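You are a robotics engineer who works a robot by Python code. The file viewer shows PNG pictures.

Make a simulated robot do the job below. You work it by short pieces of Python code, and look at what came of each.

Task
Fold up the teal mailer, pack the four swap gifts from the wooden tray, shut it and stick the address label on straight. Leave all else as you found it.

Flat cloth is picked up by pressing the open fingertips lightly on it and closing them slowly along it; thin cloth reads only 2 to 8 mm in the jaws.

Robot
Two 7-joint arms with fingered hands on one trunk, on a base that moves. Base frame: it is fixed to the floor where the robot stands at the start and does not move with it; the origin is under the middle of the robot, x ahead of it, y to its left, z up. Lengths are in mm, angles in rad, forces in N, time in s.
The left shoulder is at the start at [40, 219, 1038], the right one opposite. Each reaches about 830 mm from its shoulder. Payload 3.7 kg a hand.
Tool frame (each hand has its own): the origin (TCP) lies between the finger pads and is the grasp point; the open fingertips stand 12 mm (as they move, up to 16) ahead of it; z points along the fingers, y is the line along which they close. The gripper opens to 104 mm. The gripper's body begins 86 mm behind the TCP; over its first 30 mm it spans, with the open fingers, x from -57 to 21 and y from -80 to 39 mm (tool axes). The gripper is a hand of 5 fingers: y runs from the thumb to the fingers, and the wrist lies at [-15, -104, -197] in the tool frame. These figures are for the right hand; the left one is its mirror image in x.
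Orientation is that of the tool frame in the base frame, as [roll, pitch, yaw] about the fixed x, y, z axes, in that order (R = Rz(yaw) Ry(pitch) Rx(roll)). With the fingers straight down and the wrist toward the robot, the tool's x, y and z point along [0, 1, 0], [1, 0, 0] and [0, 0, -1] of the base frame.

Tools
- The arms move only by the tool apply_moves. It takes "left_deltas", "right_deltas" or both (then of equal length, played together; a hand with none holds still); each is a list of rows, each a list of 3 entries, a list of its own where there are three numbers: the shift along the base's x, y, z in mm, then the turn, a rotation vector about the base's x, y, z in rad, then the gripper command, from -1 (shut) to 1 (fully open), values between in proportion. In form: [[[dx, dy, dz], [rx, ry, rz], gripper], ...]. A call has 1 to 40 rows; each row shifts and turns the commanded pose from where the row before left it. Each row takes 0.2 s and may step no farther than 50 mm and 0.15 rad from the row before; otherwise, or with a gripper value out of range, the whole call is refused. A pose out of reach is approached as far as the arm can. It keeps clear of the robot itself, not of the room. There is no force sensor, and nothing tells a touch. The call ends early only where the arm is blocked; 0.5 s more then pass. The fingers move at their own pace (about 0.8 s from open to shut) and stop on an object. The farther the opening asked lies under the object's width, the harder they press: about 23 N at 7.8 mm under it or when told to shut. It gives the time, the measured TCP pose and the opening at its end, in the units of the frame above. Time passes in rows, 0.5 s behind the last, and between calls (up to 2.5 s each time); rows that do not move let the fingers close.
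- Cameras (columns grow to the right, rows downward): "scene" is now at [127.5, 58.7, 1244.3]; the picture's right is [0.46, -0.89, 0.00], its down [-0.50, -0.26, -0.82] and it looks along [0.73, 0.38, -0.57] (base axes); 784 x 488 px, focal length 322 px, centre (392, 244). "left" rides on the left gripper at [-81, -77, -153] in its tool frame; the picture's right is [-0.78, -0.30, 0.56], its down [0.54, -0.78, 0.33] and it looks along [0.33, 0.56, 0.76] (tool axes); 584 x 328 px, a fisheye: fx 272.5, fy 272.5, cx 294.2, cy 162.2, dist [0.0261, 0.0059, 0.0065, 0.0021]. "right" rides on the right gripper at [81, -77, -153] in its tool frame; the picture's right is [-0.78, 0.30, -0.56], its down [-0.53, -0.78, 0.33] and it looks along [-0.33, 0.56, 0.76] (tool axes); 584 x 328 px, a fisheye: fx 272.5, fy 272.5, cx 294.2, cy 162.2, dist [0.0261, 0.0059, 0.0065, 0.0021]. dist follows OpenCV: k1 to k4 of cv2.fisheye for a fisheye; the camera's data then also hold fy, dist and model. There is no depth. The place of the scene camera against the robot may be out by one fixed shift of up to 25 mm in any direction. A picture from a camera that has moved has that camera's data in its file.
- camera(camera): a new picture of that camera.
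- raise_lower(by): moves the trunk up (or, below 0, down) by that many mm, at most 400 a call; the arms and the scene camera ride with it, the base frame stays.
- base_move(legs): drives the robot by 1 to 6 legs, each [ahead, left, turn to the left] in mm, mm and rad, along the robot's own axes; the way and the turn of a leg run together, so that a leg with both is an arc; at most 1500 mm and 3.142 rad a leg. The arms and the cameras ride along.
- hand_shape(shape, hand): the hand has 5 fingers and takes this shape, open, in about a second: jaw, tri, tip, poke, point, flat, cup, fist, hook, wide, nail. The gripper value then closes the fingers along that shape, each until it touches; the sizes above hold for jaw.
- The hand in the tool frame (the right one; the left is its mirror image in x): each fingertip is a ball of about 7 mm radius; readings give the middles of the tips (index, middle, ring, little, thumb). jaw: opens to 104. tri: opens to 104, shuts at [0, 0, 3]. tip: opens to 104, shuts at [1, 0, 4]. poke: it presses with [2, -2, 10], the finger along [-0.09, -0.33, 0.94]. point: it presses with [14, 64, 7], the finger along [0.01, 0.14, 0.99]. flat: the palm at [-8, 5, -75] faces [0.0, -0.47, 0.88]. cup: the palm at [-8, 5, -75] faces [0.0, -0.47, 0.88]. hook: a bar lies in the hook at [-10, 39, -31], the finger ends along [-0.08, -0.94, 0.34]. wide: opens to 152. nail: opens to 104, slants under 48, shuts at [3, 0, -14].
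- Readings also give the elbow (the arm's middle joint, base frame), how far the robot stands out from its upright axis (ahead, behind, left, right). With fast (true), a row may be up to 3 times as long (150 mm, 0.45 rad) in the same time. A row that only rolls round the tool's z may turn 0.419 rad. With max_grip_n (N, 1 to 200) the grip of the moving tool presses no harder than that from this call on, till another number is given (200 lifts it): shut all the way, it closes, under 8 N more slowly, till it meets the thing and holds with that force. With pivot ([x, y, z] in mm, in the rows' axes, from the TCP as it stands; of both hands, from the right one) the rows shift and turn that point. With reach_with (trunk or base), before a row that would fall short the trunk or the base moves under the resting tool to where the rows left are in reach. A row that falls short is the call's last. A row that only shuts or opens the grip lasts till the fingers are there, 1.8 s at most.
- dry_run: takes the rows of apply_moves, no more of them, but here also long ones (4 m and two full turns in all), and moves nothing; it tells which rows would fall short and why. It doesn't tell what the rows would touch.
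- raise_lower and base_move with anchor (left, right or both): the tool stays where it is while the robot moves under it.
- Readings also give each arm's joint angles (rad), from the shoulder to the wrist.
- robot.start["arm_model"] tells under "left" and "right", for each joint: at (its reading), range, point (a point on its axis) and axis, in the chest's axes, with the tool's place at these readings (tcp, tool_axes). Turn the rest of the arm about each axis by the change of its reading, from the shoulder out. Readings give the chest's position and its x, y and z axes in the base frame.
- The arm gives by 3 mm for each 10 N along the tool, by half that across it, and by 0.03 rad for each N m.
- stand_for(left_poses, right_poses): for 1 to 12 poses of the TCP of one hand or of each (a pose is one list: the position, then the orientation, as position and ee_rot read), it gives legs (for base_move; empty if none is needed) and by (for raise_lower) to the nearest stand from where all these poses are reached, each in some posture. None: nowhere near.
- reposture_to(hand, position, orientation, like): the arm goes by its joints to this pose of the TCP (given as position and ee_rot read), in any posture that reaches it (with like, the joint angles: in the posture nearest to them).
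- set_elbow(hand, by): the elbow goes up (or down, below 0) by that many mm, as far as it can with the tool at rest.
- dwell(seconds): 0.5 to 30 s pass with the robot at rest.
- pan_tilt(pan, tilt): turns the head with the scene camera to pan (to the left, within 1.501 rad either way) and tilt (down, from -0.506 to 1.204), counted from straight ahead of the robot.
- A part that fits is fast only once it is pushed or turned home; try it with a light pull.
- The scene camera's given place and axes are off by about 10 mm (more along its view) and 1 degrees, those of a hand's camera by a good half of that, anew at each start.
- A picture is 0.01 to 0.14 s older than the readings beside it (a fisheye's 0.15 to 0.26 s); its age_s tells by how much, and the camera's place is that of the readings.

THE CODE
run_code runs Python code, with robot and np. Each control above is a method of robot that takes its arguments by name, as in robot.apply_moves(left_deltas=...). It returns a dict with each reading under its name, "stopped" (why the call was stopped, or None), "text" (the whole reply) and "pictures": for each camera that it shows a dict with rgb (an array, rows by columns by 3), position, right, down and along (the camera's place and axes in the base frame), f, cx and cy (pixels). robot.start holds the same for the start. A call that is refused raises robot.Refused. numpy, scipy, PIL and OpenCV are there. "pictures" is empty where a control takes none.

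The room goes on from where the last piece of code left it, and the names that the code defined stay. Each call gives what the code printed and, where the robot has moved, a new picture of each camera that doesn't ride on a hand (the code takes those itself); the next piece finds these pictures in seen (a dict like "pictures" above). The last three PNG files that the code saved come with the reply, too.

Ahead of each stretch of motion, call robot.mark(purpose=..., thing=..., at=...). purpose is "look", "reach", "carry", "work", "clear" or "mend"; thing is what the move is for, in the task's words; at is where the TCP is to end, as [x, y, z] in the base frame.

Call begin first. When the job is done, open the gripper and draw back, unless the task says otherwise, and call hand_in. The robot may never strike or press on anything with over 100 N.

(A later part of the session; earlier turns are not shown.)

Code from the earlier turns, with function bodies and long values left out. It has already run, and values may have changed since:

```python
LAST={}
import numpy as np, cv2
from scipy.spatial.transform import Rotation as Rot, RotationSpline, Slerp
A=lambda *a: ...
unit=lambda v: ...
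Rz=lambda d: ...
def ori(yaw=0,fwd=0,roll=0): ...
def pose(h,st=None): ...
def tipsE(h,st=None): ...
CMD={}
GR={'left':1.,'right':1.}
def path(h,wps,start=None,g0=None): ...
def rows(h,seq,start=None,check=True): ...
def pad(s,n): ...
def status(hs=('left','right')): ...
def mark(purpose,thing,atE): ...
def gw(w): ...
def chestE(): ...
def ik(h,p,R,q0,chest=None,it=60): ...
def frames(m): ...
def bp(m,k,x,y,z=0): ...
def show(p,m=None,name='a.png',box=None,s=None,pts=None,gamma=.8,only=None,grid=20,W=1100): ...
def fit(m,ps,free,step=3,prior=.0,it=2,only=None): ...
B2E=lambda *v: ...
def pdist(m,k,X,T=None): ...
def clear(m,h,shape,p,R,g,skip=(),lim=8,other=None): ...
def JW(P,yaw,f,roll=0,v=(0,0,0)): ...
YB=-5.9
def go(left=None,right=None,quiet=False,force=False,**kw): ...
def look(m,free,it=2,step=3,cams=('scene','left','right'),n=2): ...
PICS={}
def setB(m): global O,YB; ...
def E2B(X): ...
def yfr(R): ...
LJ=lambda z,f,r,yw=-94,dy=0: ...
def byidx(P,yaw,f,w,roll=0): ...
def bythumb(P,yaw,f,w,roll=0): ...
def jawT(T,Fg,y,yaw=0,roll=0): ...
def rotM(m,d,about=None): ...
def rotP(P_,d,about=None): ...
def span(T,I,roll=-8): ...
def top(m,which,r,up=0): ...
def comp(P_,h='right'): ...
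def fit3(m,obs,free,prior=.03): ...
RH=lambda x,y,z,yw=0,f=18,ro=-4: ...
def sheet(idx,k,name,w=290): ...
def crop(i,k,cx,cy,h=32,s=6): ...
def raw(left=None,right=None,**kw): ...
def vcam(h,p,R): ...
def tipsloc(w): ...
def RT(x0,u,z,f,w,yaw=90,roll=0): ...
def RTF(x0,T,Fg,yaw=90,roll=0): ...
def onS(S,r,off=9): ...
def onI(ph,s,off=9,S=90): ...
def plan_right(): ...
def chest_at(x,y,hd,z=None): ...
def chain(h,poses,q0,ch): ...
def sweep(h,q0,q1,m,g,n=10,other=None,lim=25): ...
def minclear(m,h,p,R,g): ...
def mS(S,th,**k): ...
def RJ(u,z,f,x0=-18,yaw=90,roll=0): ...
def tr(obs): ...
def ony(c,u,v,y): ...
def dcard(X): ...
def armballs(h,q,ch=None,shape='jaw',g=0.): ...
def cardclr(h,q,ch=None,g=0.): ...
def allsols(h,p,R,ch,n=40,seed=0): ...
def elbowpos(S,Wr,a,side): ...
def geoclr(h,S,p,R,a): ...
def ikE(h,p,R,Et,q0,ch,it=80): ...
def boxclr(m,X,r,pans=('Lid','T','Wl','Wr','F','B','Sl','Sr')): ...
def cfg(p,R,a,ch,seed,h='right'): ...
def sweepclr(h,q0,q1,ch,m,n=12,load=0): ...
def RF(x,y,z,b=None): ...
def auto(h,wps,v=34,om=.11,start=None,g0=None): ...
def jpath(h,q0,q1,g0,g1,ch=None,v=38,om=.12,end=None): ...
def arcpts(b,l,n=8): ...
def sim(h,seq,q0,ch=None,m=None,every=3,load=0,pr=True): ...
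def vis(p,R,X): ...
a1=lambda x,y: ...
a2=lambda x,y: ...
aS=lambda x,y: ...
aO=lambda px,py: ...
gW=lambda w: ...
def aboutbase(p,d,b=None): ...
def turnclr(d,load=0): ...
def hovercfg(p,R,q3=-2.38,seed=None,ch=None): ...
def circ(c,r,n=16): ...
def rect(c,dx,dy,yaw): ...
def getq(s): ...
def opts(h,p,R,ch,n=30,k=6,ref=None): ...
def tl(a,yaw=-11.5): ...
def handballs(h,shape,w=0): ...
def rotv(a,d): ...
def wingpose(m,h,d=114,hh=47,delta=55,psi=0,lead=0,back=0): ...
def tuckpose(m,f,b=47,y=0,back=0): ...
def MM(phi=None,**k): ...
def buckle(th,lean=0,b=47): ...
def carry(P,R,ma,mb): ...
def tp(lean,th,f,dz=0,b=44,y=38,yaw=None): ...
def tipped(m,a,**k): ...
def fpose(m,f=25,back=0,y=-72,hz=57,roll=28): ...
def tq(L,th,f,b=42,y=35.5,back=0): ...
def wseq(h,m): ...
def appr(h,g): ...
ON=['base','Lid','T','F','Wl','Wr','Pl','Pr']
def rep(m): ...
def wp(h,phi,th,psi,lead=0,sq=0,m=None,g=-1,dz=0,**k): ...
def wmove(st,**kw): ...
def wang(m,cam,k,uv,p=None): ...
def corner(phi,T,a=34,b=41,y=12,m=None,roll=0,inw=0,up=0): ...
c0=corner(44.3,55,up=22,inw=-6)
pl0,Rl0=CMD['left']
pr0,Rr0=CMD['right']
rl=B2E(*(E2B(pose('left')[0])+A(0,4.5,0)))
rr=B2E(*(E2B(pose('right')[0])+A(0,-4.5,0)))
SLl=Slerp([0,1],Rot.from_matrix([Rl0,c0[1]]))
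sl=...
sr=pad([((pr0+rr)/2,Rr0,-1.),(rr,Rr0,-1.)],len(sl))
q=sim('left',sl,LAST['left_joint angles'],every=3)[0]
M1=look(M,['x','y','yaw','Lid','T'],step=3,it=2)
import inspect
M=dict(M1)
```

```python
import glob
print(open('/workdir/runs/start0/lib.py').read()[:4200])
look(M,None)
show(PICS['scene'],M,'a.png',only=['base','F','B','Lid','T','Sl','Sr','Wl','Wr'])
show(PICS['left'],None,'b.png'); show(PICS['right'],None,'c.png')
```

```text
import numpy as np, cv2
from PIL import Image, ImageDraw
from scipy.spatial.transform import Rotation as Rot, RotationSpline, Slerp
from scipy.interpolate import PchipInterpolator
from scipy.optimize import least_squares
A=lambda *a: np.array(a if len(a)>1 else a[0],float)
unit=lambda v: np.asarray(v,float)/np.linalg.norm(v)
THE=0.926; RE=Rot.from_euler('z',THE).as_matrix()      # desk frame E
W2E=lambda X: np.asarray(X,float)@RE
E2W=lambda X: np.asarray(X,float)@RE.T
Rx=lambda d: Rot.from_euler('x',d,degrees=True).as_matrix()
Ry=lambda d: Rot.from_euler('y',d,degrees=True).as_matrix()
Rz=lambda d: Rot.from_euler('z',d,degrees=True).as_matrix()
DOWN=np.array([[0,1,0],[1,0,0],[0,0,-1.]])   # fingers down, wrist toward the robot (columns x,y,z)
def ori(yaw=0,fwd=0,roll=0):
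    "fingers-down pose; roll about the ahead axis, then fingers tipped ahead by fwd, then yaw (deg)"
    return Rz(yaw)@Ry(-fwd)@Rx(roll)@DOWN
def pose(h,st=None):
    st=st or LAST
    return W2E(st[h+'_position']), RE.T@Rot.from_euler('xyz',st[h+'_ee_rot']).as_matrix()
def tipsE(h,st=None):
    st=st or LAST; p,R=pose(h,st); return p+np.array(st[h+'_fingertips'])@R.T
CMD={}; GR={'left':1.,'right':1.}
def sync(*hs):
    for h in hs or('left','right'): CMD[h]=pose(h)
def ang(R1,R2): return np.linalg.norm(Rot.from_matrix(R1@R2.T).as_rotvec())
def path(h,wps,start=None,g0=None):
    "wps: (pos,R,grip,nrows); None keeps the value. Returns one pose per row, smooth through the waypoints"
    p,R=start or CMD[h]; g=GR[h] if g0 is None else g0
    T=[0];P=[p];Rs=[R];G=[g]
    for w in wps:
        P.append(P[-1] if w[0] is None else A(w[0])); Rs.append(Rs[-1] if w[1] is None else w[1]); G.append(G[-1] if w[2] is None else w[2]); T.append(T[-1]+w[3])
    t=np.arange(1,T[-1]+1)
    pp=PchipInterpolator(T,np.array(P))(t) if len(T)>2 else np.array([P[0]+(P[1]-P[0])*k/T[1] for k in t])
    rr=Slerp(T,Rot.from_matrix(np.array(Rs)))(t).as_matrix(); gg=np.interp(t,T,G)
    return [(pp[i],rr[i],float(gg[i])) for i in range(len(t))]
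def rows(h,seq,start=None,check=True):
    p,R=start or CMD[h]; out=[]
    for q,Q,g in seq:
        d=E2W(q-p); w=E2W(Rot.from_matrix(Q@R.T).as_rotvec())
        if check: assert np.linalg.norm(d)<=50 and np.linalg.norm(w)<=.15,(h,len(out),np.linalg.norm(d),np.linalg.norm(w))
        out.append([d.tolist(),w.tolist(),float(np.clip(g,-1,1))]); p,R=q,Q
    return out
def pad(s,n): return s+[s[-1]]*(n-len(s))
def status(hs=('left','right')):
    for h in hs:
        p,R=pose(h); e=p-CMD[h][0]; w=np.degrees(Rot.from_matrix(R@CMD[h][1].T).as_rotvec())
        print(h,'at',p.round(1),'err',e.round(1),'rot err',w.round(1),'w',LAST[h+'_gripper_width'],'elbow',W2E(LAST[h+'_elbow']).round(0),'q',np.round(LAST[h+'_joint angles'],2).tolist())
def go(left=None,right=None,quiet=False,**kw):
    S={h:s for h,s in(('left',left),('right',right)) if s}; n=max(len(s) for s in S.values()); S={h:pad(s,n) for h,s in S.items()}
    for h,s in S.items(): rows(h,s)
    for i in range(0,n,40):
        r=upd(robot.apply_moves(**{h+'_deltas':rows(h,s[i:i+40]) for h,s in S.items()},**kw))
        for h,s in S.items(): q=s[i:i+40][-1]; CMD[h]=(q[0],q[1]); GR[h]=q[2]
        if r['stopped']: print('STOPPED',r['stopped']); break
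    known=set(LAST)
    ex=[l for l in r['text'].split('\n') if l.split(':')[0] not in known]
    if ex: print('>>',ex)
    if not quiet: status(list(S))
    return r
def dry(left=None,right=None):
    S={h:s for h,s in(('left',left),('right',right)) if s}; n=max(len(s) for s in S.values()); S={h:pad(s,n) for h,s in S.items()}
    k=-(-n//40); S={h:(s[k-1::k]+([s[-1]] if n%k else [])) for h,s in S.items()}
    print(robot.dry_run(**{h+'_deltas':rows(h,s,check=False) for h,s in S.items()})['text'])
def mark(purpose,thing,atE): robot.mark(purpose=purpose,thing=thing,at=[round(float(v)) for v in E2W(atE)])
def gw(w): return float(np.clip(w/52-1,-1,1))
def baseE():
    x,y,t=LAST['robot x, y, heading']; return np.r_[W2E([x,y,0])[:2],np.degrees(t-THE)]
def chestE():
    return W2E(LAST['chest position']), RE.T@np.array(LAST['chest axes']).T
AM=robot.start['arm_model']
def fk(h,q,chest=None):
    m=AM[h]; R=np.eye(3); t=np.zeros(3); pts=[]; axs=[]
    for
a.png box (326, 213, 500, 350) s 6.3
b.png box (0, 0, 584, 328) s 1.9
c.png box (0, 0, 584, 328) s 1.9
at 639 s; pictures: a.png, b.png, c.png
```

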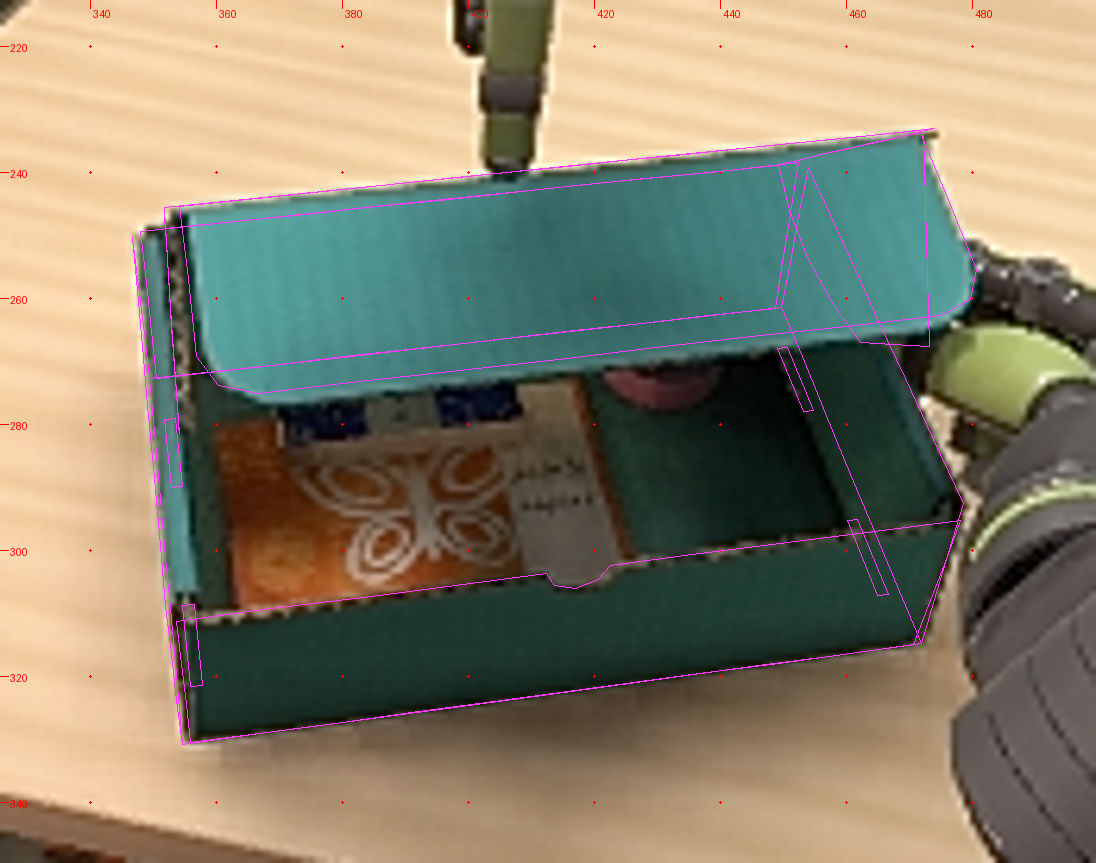

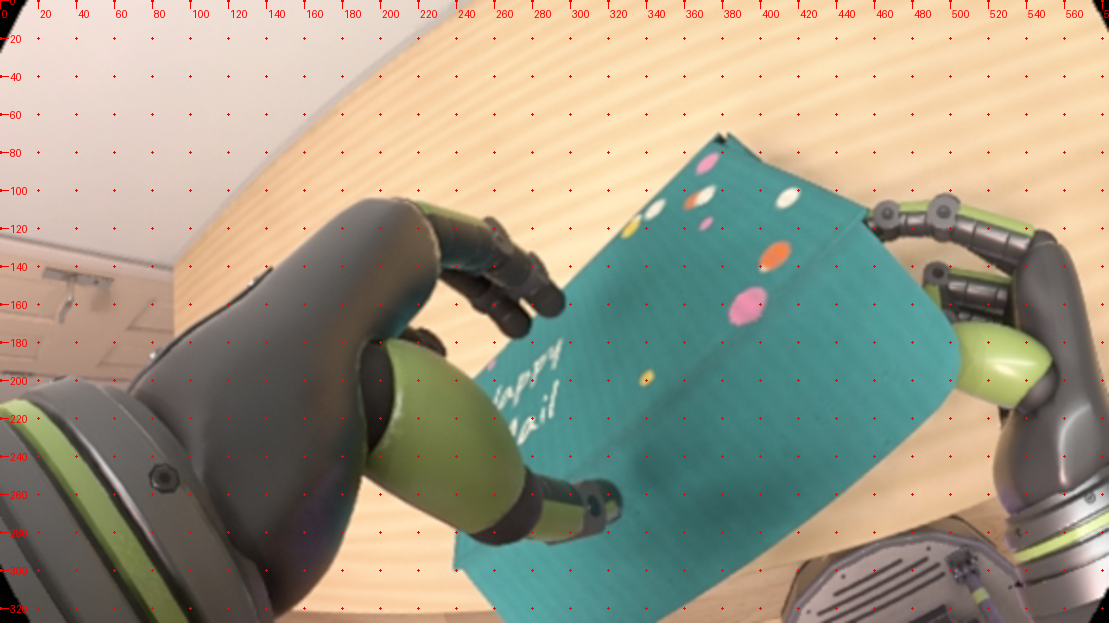

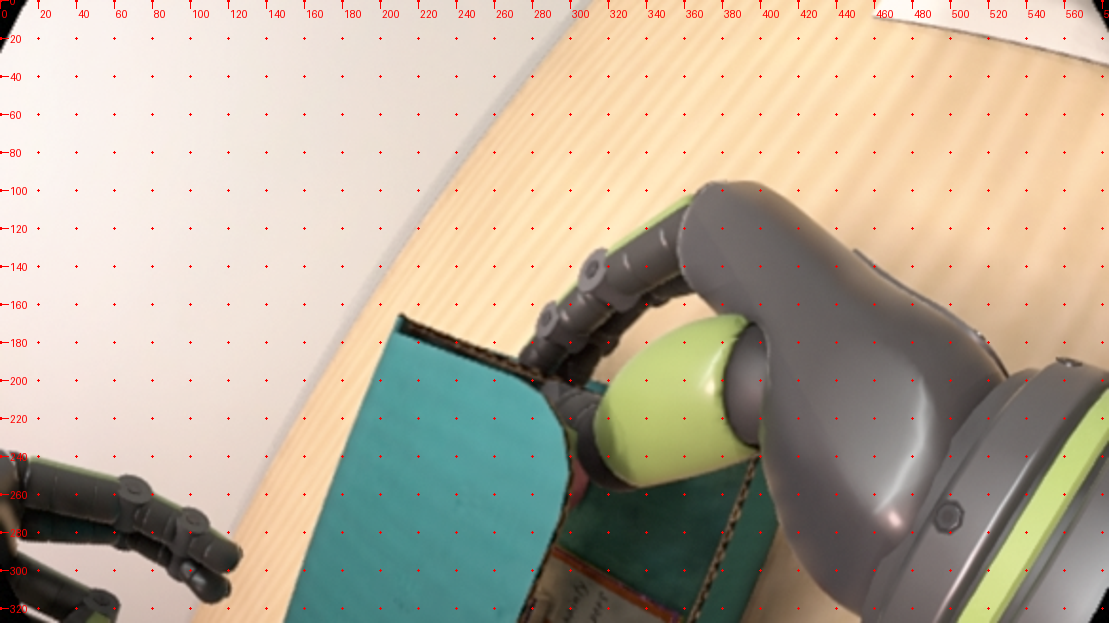

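```python
M=fit(M,[PICS['scene'],PICS['left'],PICS['right']],['x','y','yaw','Lid','T'],step=2); setB(M)
np.set_printoptions(suppress=True,precision=1)
for h in('left','right'):
    p,R=pose(h); print(h,'tcp',E2B(p),'\ntips',np.array([E2B(t) for t in tipsE(h)]).round(1),'\nR',(Rz(-YB)@R).round(2).tolist())
    print(clear(M,h,'tri',p,R,gw(LAST[h+'_gripper_width']),lim=15))
print('wing coords of right tips',pdist(M,'Wr',tipsE('right'))[1].round(1))
ch=chestE(); q=A(LAST['left_joint angles'])
for ph,T in[(45,55),(41,70),(37,85),(33,97),(29,103),(24,103),(19,103)]:
    p,R,g=corner(ph,T); m=dict(M,Lid=180-M['B']-ph,T=T)
    q,e=ik('left',p,R,q,ch)
    print(ph,T,E2B(p).round(0),'f %.0f'%np.degrees(np.arcsin((Rz(-YB)@R)[0,2])),'w %.0f'%((g+1)*52),'tip',E2B(bp(m,'T',382,0,-1)).round(0),clear(m,'left','tri',p,R,g,lim=6),q.round(2).tolist(),'e %.3f'%e)
```

```text
{'x': 594.1, 'y': 800.5, 'yaw': 22.3, 'Lid': 46.9, 'T': 54.7}
left tcp [  0.8  10.  202. ] 
tips [[ 36.2  -5.6 188.2]
 [ 39.8  11.5 187.7]
 [ 13.3  32.6 257.7]
 [ 16.   43.4 264.2]
 [-38.7  18.1 208.8]] 
R [[0.19, 0.95, -0.25], [0.98, -0.19, 0.05], [0.0, -0.25, -0.97]]
['T-thumb 14']
right tcp [ -27.9 -118.3  120.5] 
tips [[ -20.8 -125.4  125.1]
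 [ -25.4 -125.7  113.4]
 [ -97.6 -132.8  115.6]
 [-105.3 -132.2  106.4]
 [ -28.  -112.3  125.3]] 
R [[0.33, 0.28, 0.9], [-0.15, -0.93, 0.34], [0.93, -0.25, -0.27]]
['F-little 14', 'T-thumb 15', 'eFr-little 13', 'Wr-middle -1', 'Sr-little 9', 'Pr-little 9', 'Ir-little 12']
wing coords of right tips [[ 266.2 -154.2   -8.5]
 [ 261.2 -165.7   -8.4]
 [ 313.8 -215.5  -13.8]
 [ 312.6 -227.3  -12.8]
 [ 271.4 -158.7    4.8]]
45 55 [-34.  12. 183.] f -15 w 59 tip [-93.   0. 178.] ['Lid-index -1', 'T-thumb 0'] [1.37, 0.05, -1.11, 1.1, 0.83, -1.68, 1.05] e 0.000
41 70 [-40.  12. 169.] f -3 w 56 tip [-94.  -0. 149.] ['Lid-middle -1', 'T-thumb 0'] [1.31, 0.13, -1.2, 1.36, 0.66, -1.65, 1.22] e 0.000
37 85 [-45.  12. 156.] f 10 w 52 tip [-88.   0. 123.] ['Lid-middle -1', 'T-thumb 0'] [1.26, 0.18, -1.31, 1.54, 0.44, -1.62, 1.37] e 0.000
33 97 [-47.  12. 143.] f 20 w 48 tip [-79.   0. 104.] ['Lid-index -1', 'T-thumb 0'] [1.22, 0.2, -1.42, 1.63, 0.23, -1.62, 1.49] e 0.001
29 103 [-50.  12. 133.] f 28 w 45 tip [-74.   0.  90.] ['Lid-middle -1', 'T-thumb 0'] [1.19, 0.2, -1.51, 1.66, 0.06, -1.63, 1.58] e 0.000
24 103 [-54.  12. 121.] f 33 w 45 tip [-75.   0.  76.] ['Lid-middle -1', 'T-thumb 0'] [1.16, 0.19, -1.57, 1.67, -0.06, -1.64, 1.64] e 0.000
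19 103 [-58.  12. 109.] f 38 w 45 tip [-75.   0.  62.] ['Lid-index -1', 'T-thumb 0'] [1.13, 0.18, -1.64, 1.65, -0.17, -1.65, 1.71] e 0.000
at 639 s; pictures: none, as the robot has not moved
```

```python
p1,R1,g1=corner(44.5,56)
pa,Ra,ga=corner(44.5,56,up=9,inw=-3)
sL=auto('left',[(pa,Ra,ga,3),(p1,R1,g1,2)])
for s in sL: print(E2B(s[0]).round(0),clear(M,'left','tri',*s,lim=6,other=('right','tri',*pose('right'),gw(5))))
pr,Rr=CMD['right']; Bv=lambda *v: Rz(YB)@A(*v)
Rr2=Rz(8)@Rr
sR=path('right',[(pr+Bv(0,-1,0),Rr,gw(24),3),(pr+Bv(-44,-8,-2),Rr,gw(26),3),(pr+Bv(-70,-75,0),Rr,gw(30),3)])
m=dict(M,Lid=180-88-44.5,T=56,Wr=86)
for s in sR: print(E2B(s[0]).round(0),clear(m,'right','tri',*s,lim=12))
sim('right',sR,LAST['right_joint angles'],chestE())
```

```text
[-16.  10. 199.] []
[-27.  12. 195.] []
[-32.  12. 191.] ['Lid-index 6']
[-34.  12. 186.] ['Lid-middle 1', 'T-thumb 2']
[-35.  12. 182.] ['Lid-index -3', 'T-thumb -2']
[ -27. -118.  121.] ['T-thumb 10', 'Wr-middle -2', 'Sr-little 9', 'Pr-little 9']
[ -27. -118.  121.] ['T-thumb 10', 'Wr-middle 2', 'Sr-little 9', 'Pr-little 9']
[ -27. -119.  121.] ['T-thumb 10', 'Wr-middle 6', 'Sr-little 10', 'Pr-little 9']
[ -37. -118.  121.] ['F-little 11', 'Wr-middle 6', 'Sr-little 10', 'Pr-little 10']
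[ -58. -119.  120.] ['Wr-middle 9']
[ -71. -126.  119.] []
[ -77. -141.  119.] []
[ -86. -164.  120.] []
[ -97. -193.  121.] []
2 [614. 680. 973.] elb [230. 407. 963.] q [0.44, 0.36, -0.66, 1.77, -0.35, -1.08, 2.56] m 0.44 j7 card 218@12 box 999 
5 [576. 657. 971.] elb [202. 377. 957.] q [0.33, 0.44, -0.64, 1.94, -0.37, -1.13, 2.58] m 0.43 j7 card 206@91 box 999 
8 [578. 585. 973.] elb [184. 314. 979.] q [0.24, 0.64, -0.53, 2.01, -0.24, -1.03, 2.6] m 0.40 j7 card 136@91 box 999 
worst card 136 box 999
at 639 s; pictures: none, as the robot has not moved
```

```python
mark('reach','teal mailer lid and tuck flap',p1)
go(left=sL)
mark('clear','teal mailer wing',sR[-1][0])
go(right=sR)
M2=look(dict(M,T=56),['x','y','yaw','Lid','T'])
show(PICS['scene'],M2,'a.png',only=['base','F','B','Lid','T','Sl','Sr','Wl','Wr'])
show(PICS['left'],None,'b.png'); show(PICS['right'],None,'c.png')
```

```text
left at [ 557.4  799.8 1033.5] err [-0.1  1.3 -0.3] rot err [-0.1 -0.2 -0.1] w 59.2 elbow [ 275.  972. 1177.] q [1.38, 0.06, -1.14, 1.12, 0.83, -1.66, 1.06]
right at [576.6 584.8 973.3] err [-0.9 -0.7  0.2] rot err [0.2 0.2 0.2] w 28.5 elbow [177. 315. 982.] q [0.23, 0.64, -0.52, 2.01, -0.23, -1.01, 2.6]
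{'x': 581.8, 'y': 789.1, 'yaw': 30.3, 'Lid': 49.3, 'T': 57.7}
a.png box (325, 216, 508, 364) s 5.9
b.png box (0, 0, 584, 328) s 1.9
c.png box (0, 0, 584, 328) s 1.9
at 643 s; pictures: scene, a.png, b.png, c.png
```

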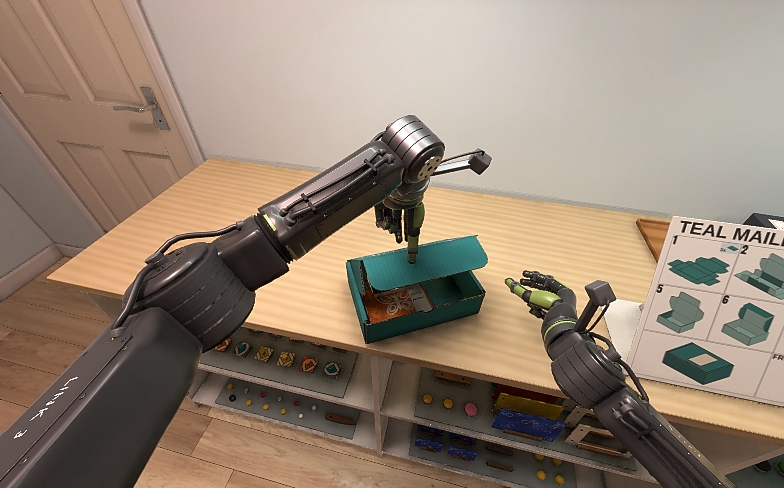

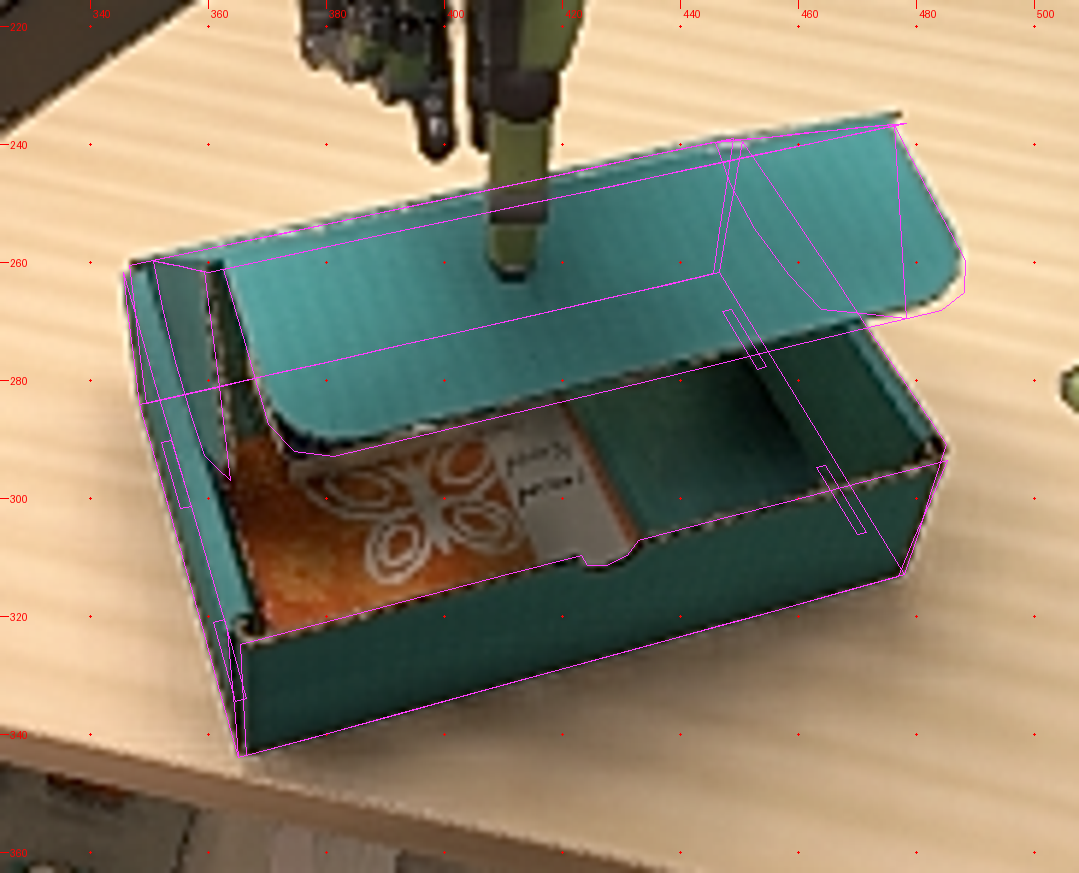

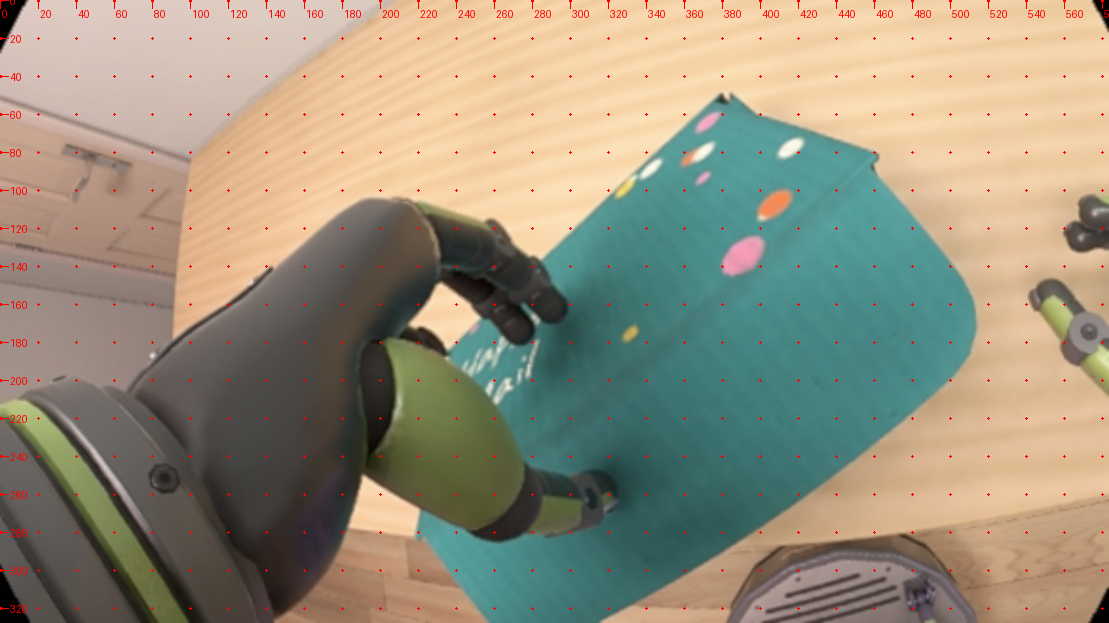

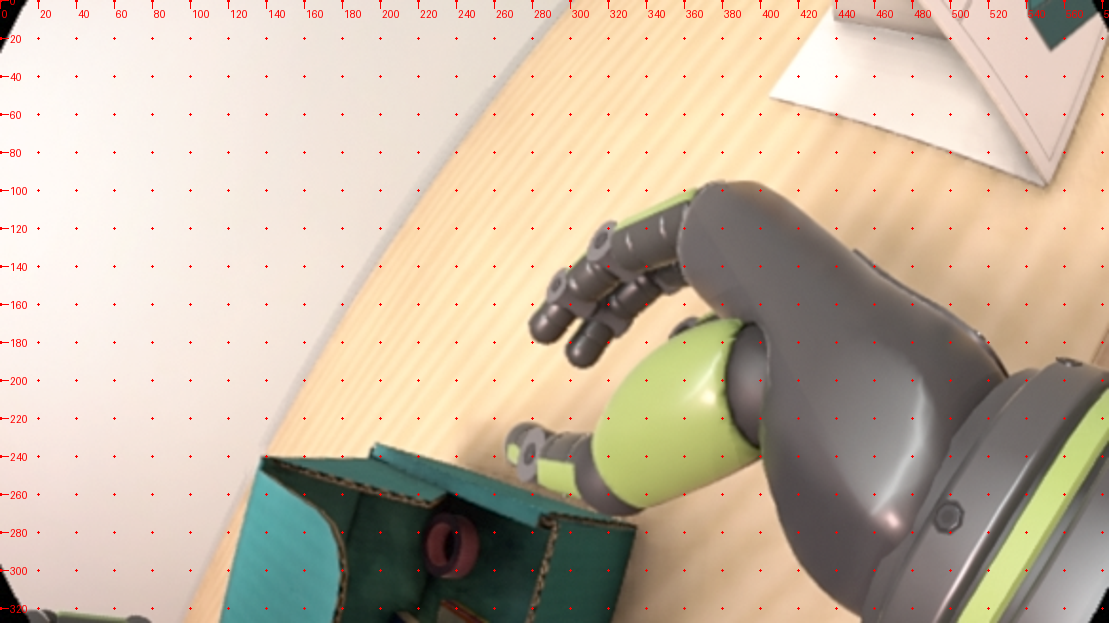

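```python
ps=[PICS[c] for c in('scene','left','right')]
M2=fit(M2,ps,['x','y','yaw','Lid','T','B'],step=2,it=3)
M3=fit(M2,ps,['x','y','yaw','Lid','T','B','pitch','roll','F'],step=1.5,it=3)
ONLY=['base','F','B','Lid','T','Sl','Sr','Wl','Wr']
show(PICS['scene'],M3,'a.png',only=ONLY); show(PICS['left'],M3,'b.png',only=ONLY); show(PICS['right'],M3,'c.png',only=ONLY)
for m in(M2,M3):
    print('lid',pdist(m,'Lid',tipsE('left')[:2])[1].round(1),'T',pdist(m,'T',tipsE('left')[4:])[1].round(1))
```

```text
{'x': 581.8, 'y': 789.2, 'yaw': 30.4, 'Lid': 49.0, 'T': 57.7, 'B': 88.2}
{'x': 582.6, 'y': 788.2, 'yaw': 30.4, 'Lid': 47.8, 'T': 57.7, 'B': 88.2, 'pitch': -0.6, 'roll': -1.3, 'F': 88.0}
a.png box (325, 214, 507, 364) s 5.9
b.png box (196, 26, 536, 328) s 2.9
c.png box (76, 214, 357, 328) s 3.9
lid [[268.3   8.3 -22.7]
 [266.7  25.3 -23.7]] T [[333.4  26.7  -6.7]]
lid [[267.6   5.7 -21.4]
 [266.3  22.7 -22.8]] T [[334.4  23.7  -5.2]]
at 643 s; pictures: a.png, b.png, c.png
```

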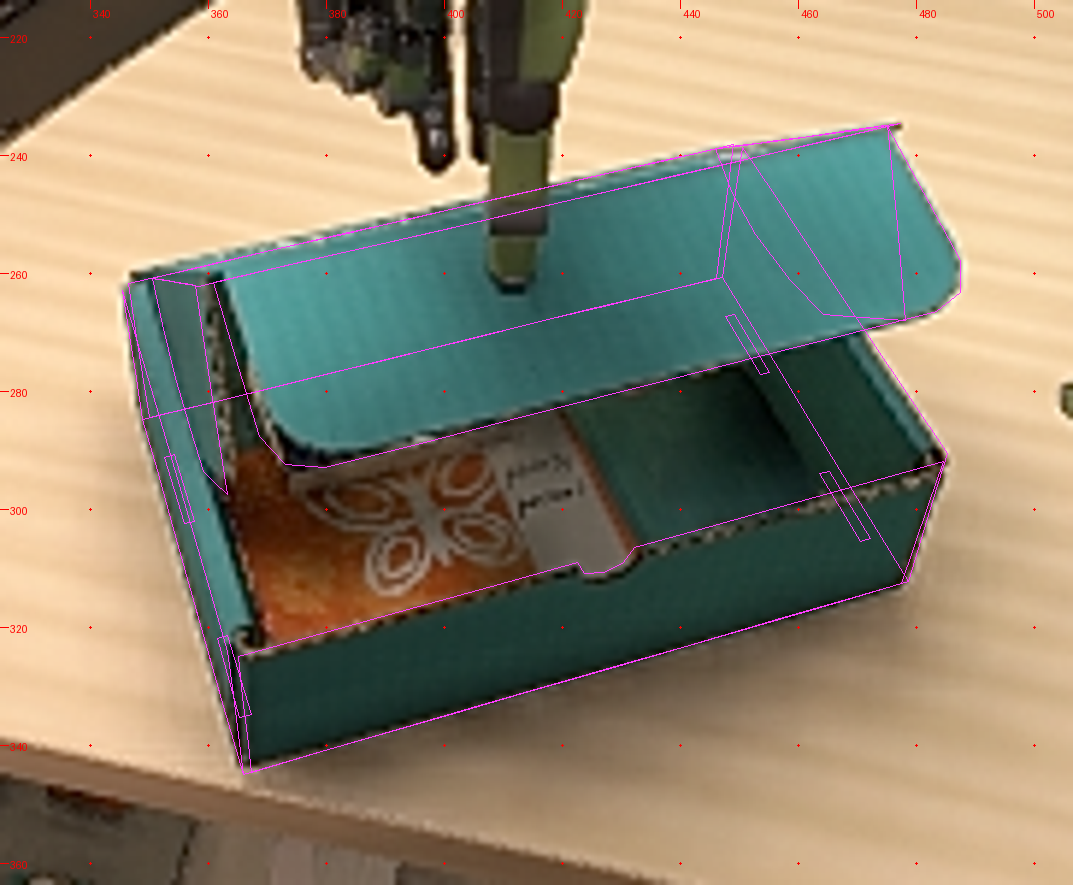

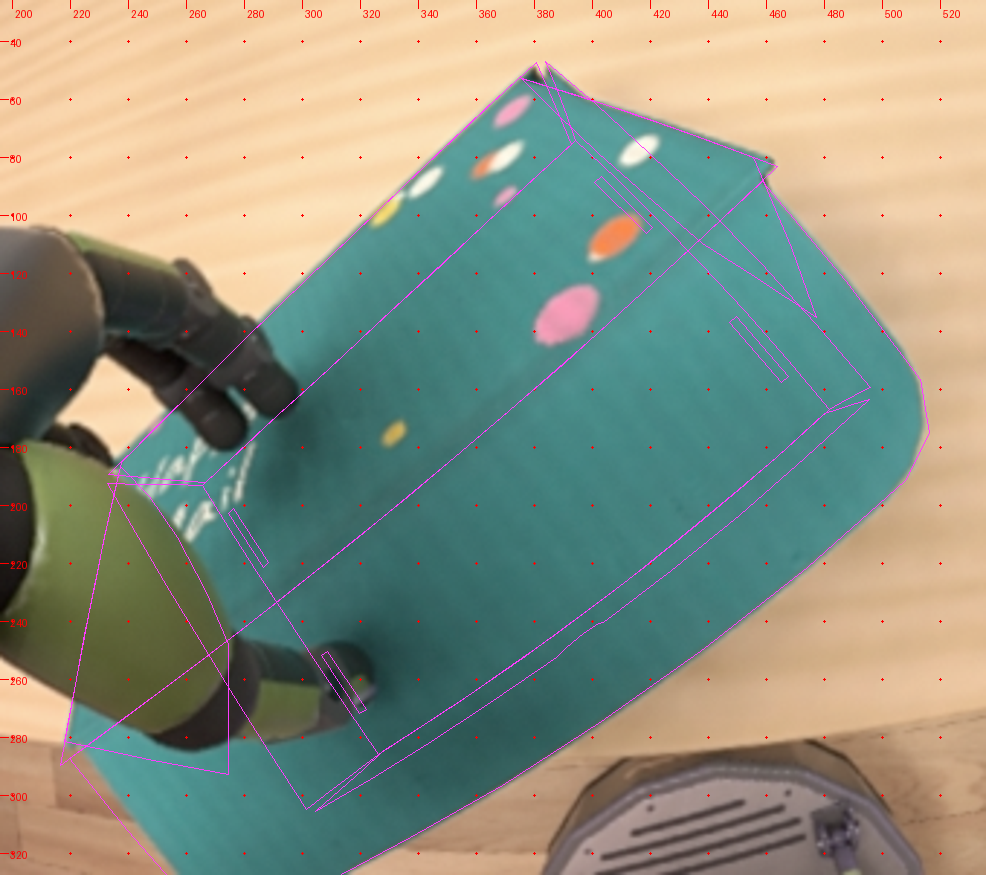

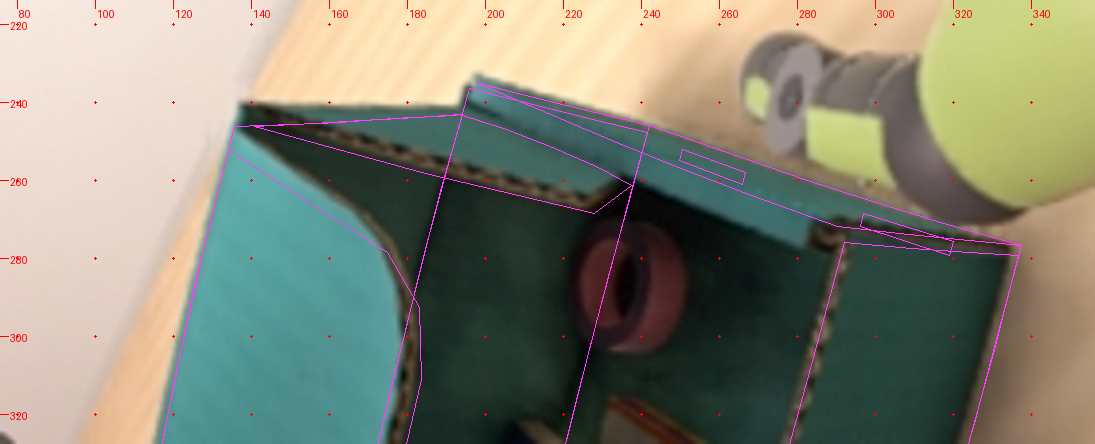

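```python
M=dict(M2,F=86.5); setB(M)
def two(F_,Th,m=None):
    m=m or M; v=F_-Th; yv=unit(v); xv=Rz(m['yaw'])@A(0,1,0); xv=unit(xv-yv*(xv@yv)); R=np.c_[xv,yv,np.cross(xv,yv)]
    return ((F_+Th)/2-R[:,2]*3.5,R,gw(np.linalg.norm(v)-15))
def LT(phi,T,m=None): m=m or M; return dict(m,Lid=180-m['B']-phi,T=T)
def minmu(phi,T,a,b,Mt=.35,Ml=460):
    Nt=max(Mt*1000*(T-55)/57/b,.01); s,c=np.sin(np.radians(T)),np.cos(np.radians(T)); best=9
    nt=A(s,c); t=A(c,-s); P=A(159.5,0)+b*t; vel=A(P[1],-P[0]); down=A(-np.sin(np.radians(phi)),-np.cos(np.radians(phi))); hor=A(np.cos(np.radians(phi)),-np.sin(np.radians(phi)))
    for mu in np.arange(-1.5,1.5,.01):
        Ft=-Nt*nt+mu*Nt*t; Nf=(Ml-Ft@vel)/(159.5-a)
        if Nf<=0: continue
        ff=-((Ft+A(0,-Nf))@hor)/hor[0]
        best=min(best,max(abs(mu),abs(ff)/Nf))
    return best
for a,b in[(25,42),(34,42),(42,42),(50,42),(34,48),(42,48)]:
    print(a,b,[round(minmu(ph,T,a,b),2) for ph,T in[(39,60),(38,72),(35,85),(32,97),(28,103),(22,103)]],[round(minmu(ph,T,a,b,Mt=.45,Ml=300),2) for ph,T in[(35,85),(32,97),(28,103)]])
tp=tipsE('left'); p,R=pose('left'); print((tp-p)@R, 'cmd-meas',CMD['left'][0]-p)
print('phi',180-M['B']-M['Lid'])
```

```text
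25 42 [np.float64(0.55), np.float64(0.21), np.float64(0.61), np.float64(0.61), np.float64(0.6), np.float64(0.61)] [np.float64(0.89), np.float64(0.79), np.float64(0.73)]
34 42 [np.float64(0.57), np.float64(0.15), np.float64(0.56), np.float64(0.57), np.float64(0.56), np.float64(0.58)] [np.float64(0.84), np.float64(0.74), np.float64(0.69)]
42 42 [np.float64(0.58), np.float64(0.1), np.float64(0.51), np.float64(0.53), np.float64(0.52), np.float64(0.54)] [np.float64(0.79), np.float64(0.7), np.float64(0.65)]
50 42 [np.float64(0.59), np.float64(0.04), np.float64(0.46), np.float64(0.49), np.float64(0.48), np.float64(0.51)] [np.float64(0.74), np.float64(0.66), np.float64(0.61)]
34 48 [np.float64(0.59), np.float64(0.0), np.float64(0.51), np.float64(0.55), np.float64(0.54), np.float64(0.57)] [np.float64(0.83), np.float64(0.74), np.float64(0.69)]
42 48 [np.float64(0.6), np.float64(0.05), np.float64(0.46), np.float64(0.51), np.float64(0.51), np.float64(0.53)] [np.float64(0.78), np.float64(0.7), np.float64(0.66)]
[[ -8.3  37.6   3.8]
 [  8.8  37.1   4.2]
 [ 24.4  -7.  -55.6]
 [ 35.7  -7.5 -62.3]
 [ -0.1 -36.5   3.2]] cmd-meas [ 0.2 -1.4  0.6]
phi 42.8
at 643 s; pictures: none, as the robot has not moved
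```

```python
th0=tipsE('left')[4]+(CMD['left'][0]-pose('left')[0])*0
def FT(phi,T,a=48,b=44,yf=13,yt=13,zf=-8,zt=-8):
    m=LT(phi,T); return bp(m,'Lid',316.5-a,yf,zf),bp(m,'T',316.5+b,yt,zt)
wA=two(FT(42.5,57.7)[0],th0)
wB=two(*FT(39.5,55,b=23,yt=21,zt=-13))
wC=two(*FT(38.5,55,b=42,yt=14,zt=-12))
wD=two(*FT(38,59))
print([round((w[2]+1)*52,1) for w in(wA,wB,wC,wD)],(GR['left']+1)*52)
g0=GR['left']
s=path('left',[(wA[0],wA[1],g0,3),(wB[0],wB[1],wB[2],2),(wC[0],wC[1],wD[2],3),(wD[0],wD[1],wD[2],2)])
for k,(ph,T) in zip(range(10),[(42.8,57.7)]*3+[(41,55),(39.5,55),(39,55),(38.7,55),(38.5,55),(38.2,57),(38,59)]):
    print(k,E2B(s[k][0]).round(1),'w %.1f'%((s[k][2]+1)*52),clear(LT(ph,T),'left','tri',*s[k],lim=14))
rows('left',s); sim('left',s,LAST['left_joint angles'],chestE())
```

```text
[52.3, 59.8, 74.3, 73.0] 59.27482309189702
0 [-16.9  20.2 179.4] w 59.3 ['Lid-index 9', 'T-thumb 0']
1 [-18.5  20.1 177.1] w 59.3 ['Lid-index 4', 'T-thumb 1']
2 [-20.6  19.8 174.9] w 59.3 ['Lid-index -2', 'T-thumb 2']
3 [-24.6  18.7 172.9] w 59.6 ['Lid-index -1', 'T-thumb 3']
4 [-29.5  17.  171.1] w 59.8 ['Lid-index -2', 'T-thumb 5']
5 [-34.   15.6 169.5] w 64.2 ['Lid-index -2', 'T-thumb 5']
6 [-38.2  14.3 167.9] w 68.6 ['Lid-index -3', 'T-thumb 5']
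7 [-40.6  13.5 166.1] w 73.0 ['Lid-index -2', 'T-thumb 3']
8 [-41.5  13.2 163.9] w 73.0 ['Lid-index -2', 'T-thumb 2']
9 [-41.8  13.  161.3] w 73.0 ['Lid-middle -2', 'T-thumb -0']
2 [ 554.  796. 1027.] elb [ 283.  957. 1181.] q [1.38, 0.02, -1.04, 0.88, 1.0, -1.65, 0.88] m 0.36 j6 card 360@98 box 999 
5 [ 545.  785. 1021.] elb [ 281.  960. 1172.] q [1.36, 0.03, -1.1, 1.05, 0.9, -1.7, 1.11] m 0.31 j6 card 337@98 box 999 
8 [ 539.  780. 1016.] elb [ 278.  965. 1164.] q [1.33, 0.05, -1.18, 1.21, 0.78, -1.72, 1.29] m 0.28 j6 card 320@98 box 999 
9 [ 539.  779. 1013.] elb [ 277.  967. 1161.] q [1.33, 0.06, -1.2, 1.25, 0.74, -1.72, 1.32] m 0.29 j6 card 317@98 box 999 
worst card 317 box 999
at 643 s; pictures: none, as the robot has not moved
```

```python
from scipy.optimize import brentq
aa=brentq(lambda a:np.linalg.norm(FT(42.5,57.7,a=a)[0]-th0)-15-59.27,30,80); print('a',aa)
wA=two(FT(42.5,57.7,a=aa)[0],th0)
wB=two(*FT(39.8,55,a=aa,b=18,yt=21,zt=-13))
wC=two(*FT(38.8,55,a=aa,b=42,yt=14,zt=-12))
wD=two(*FT(38.3,59,a=aa))
print([round((w[2]+1)*52,1) for w in(wA,wB,wC,wD)])
s=path('left',[(wA[0],wA[1],g0,3),(wB[0],wB[1],gw(63),1),(wC[0],wC[1],wD[2],4),(wD[0],wD[1],wD[2],2)])
for k,(ph,T) in zip(range(10),[(42.8,57.7)]*3+[(39.8,55),(39.5,55),(39,55),(38.8,55),(38.8,55),(38.5,57),(38.3,59)]):
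    print(k,E2B(s[k][0]).round(1),'w %.1f'%((s[k][2]+1)*52),clear(LT(ph,T),'left','tri',*s[k],lim=14))
mark('work','teal mailer lid and tuck flap',wD[0])
go(left=s)
M2=look(LT(38.3,59),['x','y','yaw','Lid','T'])
print('lid',pdist(M2,'Lid',tipsE('left')[:2])[1].round(1),'T',pdist(M2,'T',tipsE('left')[4:])[1].round(1))
show(PICS['scene'],M2,'a.png',only=ONLY); show(PICS['left'],None,'b.png'); show(PICS['right'],M2,'c.png',only=ONLY)
```

```text
a 55.29768797791946
[59.3, 63.2, 81.0, 79.5]
0 [-16.4  20.2 178.4] w 59.3 ['Lid-index 9', 'T-thumb -0']
1 [-16.9  20.1 175.3] w 59.3 ['Lid-index 3', 'T-thumb -1']
2 [-17.8  19.8 172.4] w 59.3 ['Lid-index -3', 'T-thumb -1']
3 [-23.6  17.  169.9] w 63.0 ['Lid-index -2', 'T-thumb 5']
4 [-28.   15.6 168.3] w 67.1 ['Lid-index -3', 'T-thumb 5']
5 [-32.1  14.6 167.1] w 71.2 ['Lid-index -3', 'T-thumb 5']
6 [-35.4  14.  166. ] w 75.4 ['Lid-index -3', 'T-thumb 5']
7 [-37.2  13.5 164.4] w 79.5 ['Lid-index -2', 'T-thumb 3']
8 [-38.   13.2 162.3] w 79.5 ['Lid-index -2', 'T-thumb 2']
9 [-38.4  13.  159.7] w 79.5 ['Lid-middle -2', 'T-thumb -0']
left at [ 541.1  781.4 1011.5] err [-1.   0.4 -0.2] rot err [-0.3 -0.2 -0. ] w 81.3 elbow [ 277.  967. 1167.] q [1.33, 0.05, -1.2, 1.2, 0.78, -1.7, 1.3]
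{'x': 582.3, 'y': 788.2, 'yaw': 30.4, 'Lid': 54.9, 'T': 56.9}
lid [[261.1   6.5  -8.9]
 [260.3  22.8  -9.5]] T [[358.9  14.7  -9. ]]
a.png box (325, 219, 508, 364) s 6.0
b.png box (0, 0, 584, 328) s 1.9
c.png box (93, 214, 358, 328) s 4.2
at 646 s; pictures: scene, a.png, b.png, c.png
```

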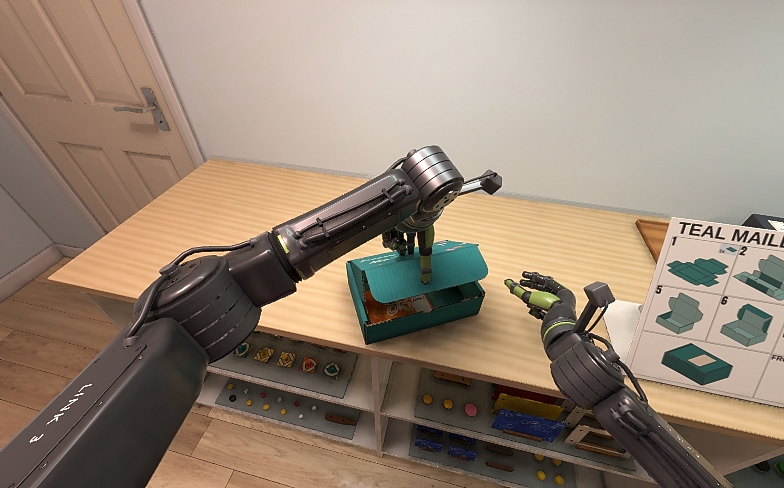

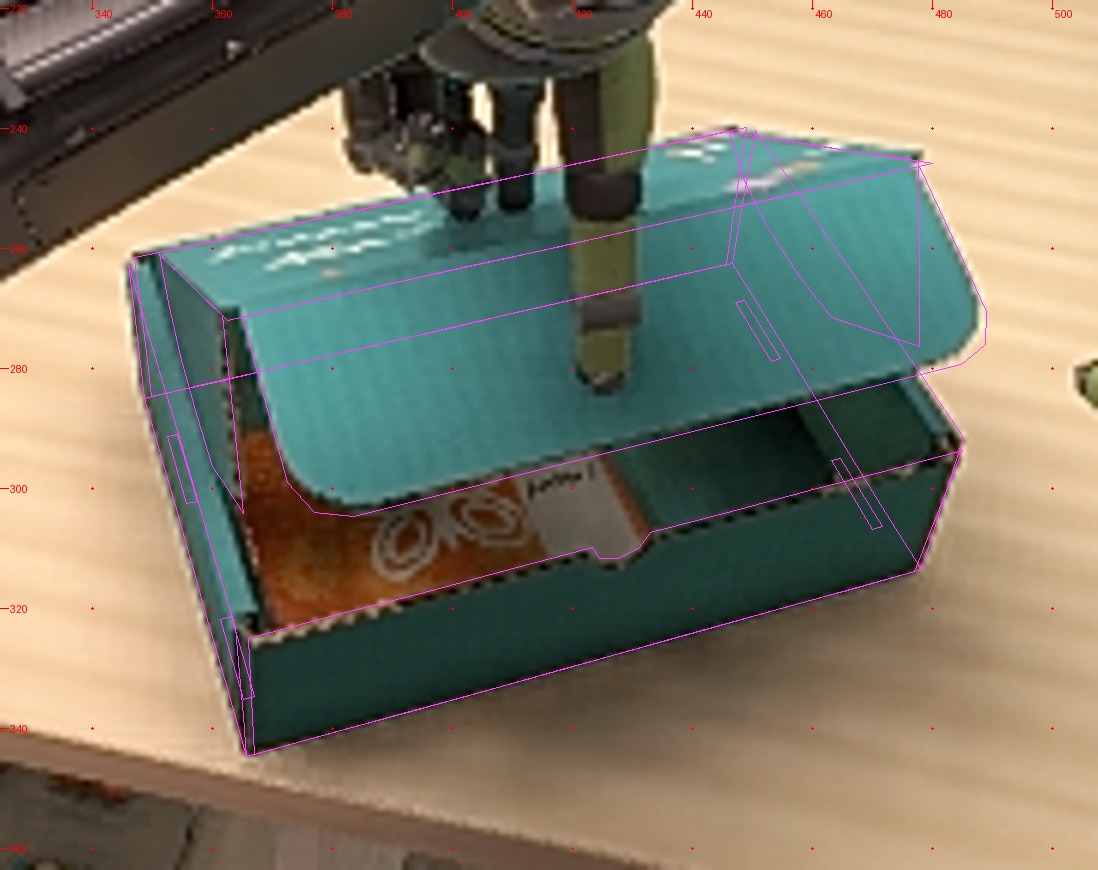

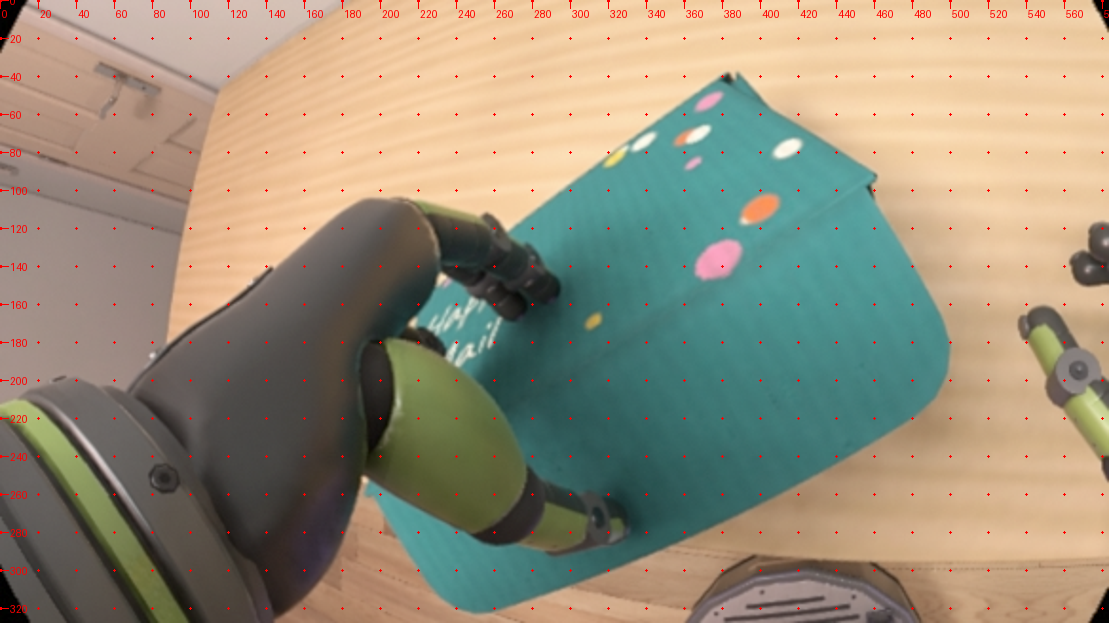

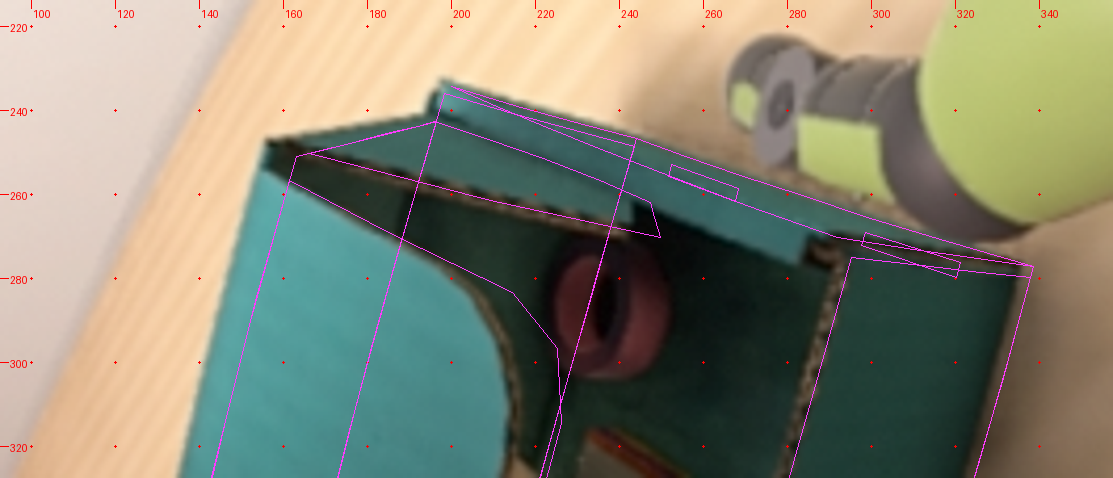

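```python
def CG(phi,T,inw=0,a=55.3,b=43.5):
    p,R,g=two(*FT(phi,T,a=a,b=b)); return p,R,gw((g+1)*52-inw)
KK=[(37.3,68,.8),(36,76,1.3),(34.7,83.5,1.8),(33.4,90,2.3),(32,96,2.7),(30.6,101,3.2),(29.2,105,4)]
s=[CG(*k) for k in KK]
for k,x in zip(KK,s):
    m=LT(*k[:2]); print(k,E2B(x[0]).round(1),'w %.1f'%((x[2]+1)*52),'tip',E2B(bp(m,'T',382,0,-1)).round(0),clear(m,'left','tri',*x,lim=14))
print([ (round(np.linalg.norm(r[0]),1),round(np.linalg.norm(r[1]),3)) for r in rows('left',s,check=False)])
sim('left',s,LAST['left_joint angles'],chestE())
```

```text
(37.3, 68, 0.8) [-38.9  13.  154.3] w 75.3 tip [-100.    0.  140.] ['Lid-index -2', 'T-thumb -1']
(36, 76, 1.3) [-39.5  13.  148.8] w 71.7 tip [-96.   0. 128.] ['Lid-index -2', 'T-thumb -1']
(34.7, 83.5, 1.8) [-39.7  13.  143.6] w 67.9 tip [-91.   0. 118.] ['Lid-index -2', 'T-thumb -1']
(33.4, 90, 2.3) [-39.7  13.  138.9] w 64.3 tip [-86.  -0. 109.] ['Lid-index -2', 'T-thumb -1']
(32, 96, 2.7) [-39.5  13.  134.4] w 60.8 tip [-81.   0. 102.] ['Lid-index -3', 'T-thumb -1']
(30.6, 101, 3.2) [-39.4  13.  130.3] w 57.5 tip [-76.   0.  95.] ['Lid-index -3', 'T-thumb -2']
(29.2, 105, 4) [-39.4  13.  126.5] w 54.4 tip [-72.  -0.  90.] ['Lid-middle -3', 'T-thumb -2']
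[(np.float64(5.4), np.float64(0.082)), (np.float64(5.6), np.float64(0.082)), (np.float64(5.2), np.float64(0.078)), (np.float64(4.7), np.float64(0.07)), (np.float64(4.5), np.float64(0.067)), (np.float64(4.1), np.float64(0.06)), (np.float64(3.7), np.float64(0.052))]
2 [541. 780. 996.] elb [ 272.  976. 1150.] q [1.29, 0.09, -1.32, 1.39, 0.57, -1.69, 1.46] m 0.32 j6 card 306@98 box 999 
5 [541. 780. 982.] elb [ 269.  978. 1139.] q [1.26, 0.1, -1.44, 1.48, 0.38, -1.69, 1.59] m 0.32 j6 card 295@98 box 999 
6 [541. 780. 979.] elb [ 268.  977. 1135.] q [1.25, 0.09, -1.47, 1.5, 0.32, -1.69, 1.62] m 0.31 j6 card 292@98 box 999 
worst card 292 box 999
at 646 s; pictures: none, as the robot has not moved
```

```python
mark('work','teal mailer tuck flap',s[-1][0])
go(left=s)
M2=look(LT(29.2,103),['x','y','yaw','Lid','T'])
print('lid',pdist(M2,'Lid',tipsE('left')[:2])[1].round(1),'T',pdist(M2,'T',tipsE('left')[4:])[1].round(1))
show(PICS['scene'],M2,'a.png',only=ONLY); show(PICS['left'],M2,'b.png',only=ONLY); show(PICS['right'],M2,'c.png',only=ONLY)
```

```text
left at [540.  780.5 976.5] err [-1.2  0.  -2. ] rot err [ 0.2  0.2 -0.3] w 53.2 elbow [ 267.  978. 1136.] q [1.26, 0.09, -1.48, 1.5, 0.34, -1.7, 1.62]
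{'x': 595.1, 'y': 795.9, 'yaw': 29.7, 'Lid': 69.0, 'T': 94.1}
lid [[276.5   6.2  -7.6]
 [275.2  23.   -7.8]] T [[349.2  13.3 -14.6]]
a.png box (324, 215, 501, 356) s 6.2
b.png box (167, 41, 527, 328) s 3.1
c.png box (131, 211, 348, 328) s 5.1
at 648 s; pictures: scene, a.png, b.png, c.png
```

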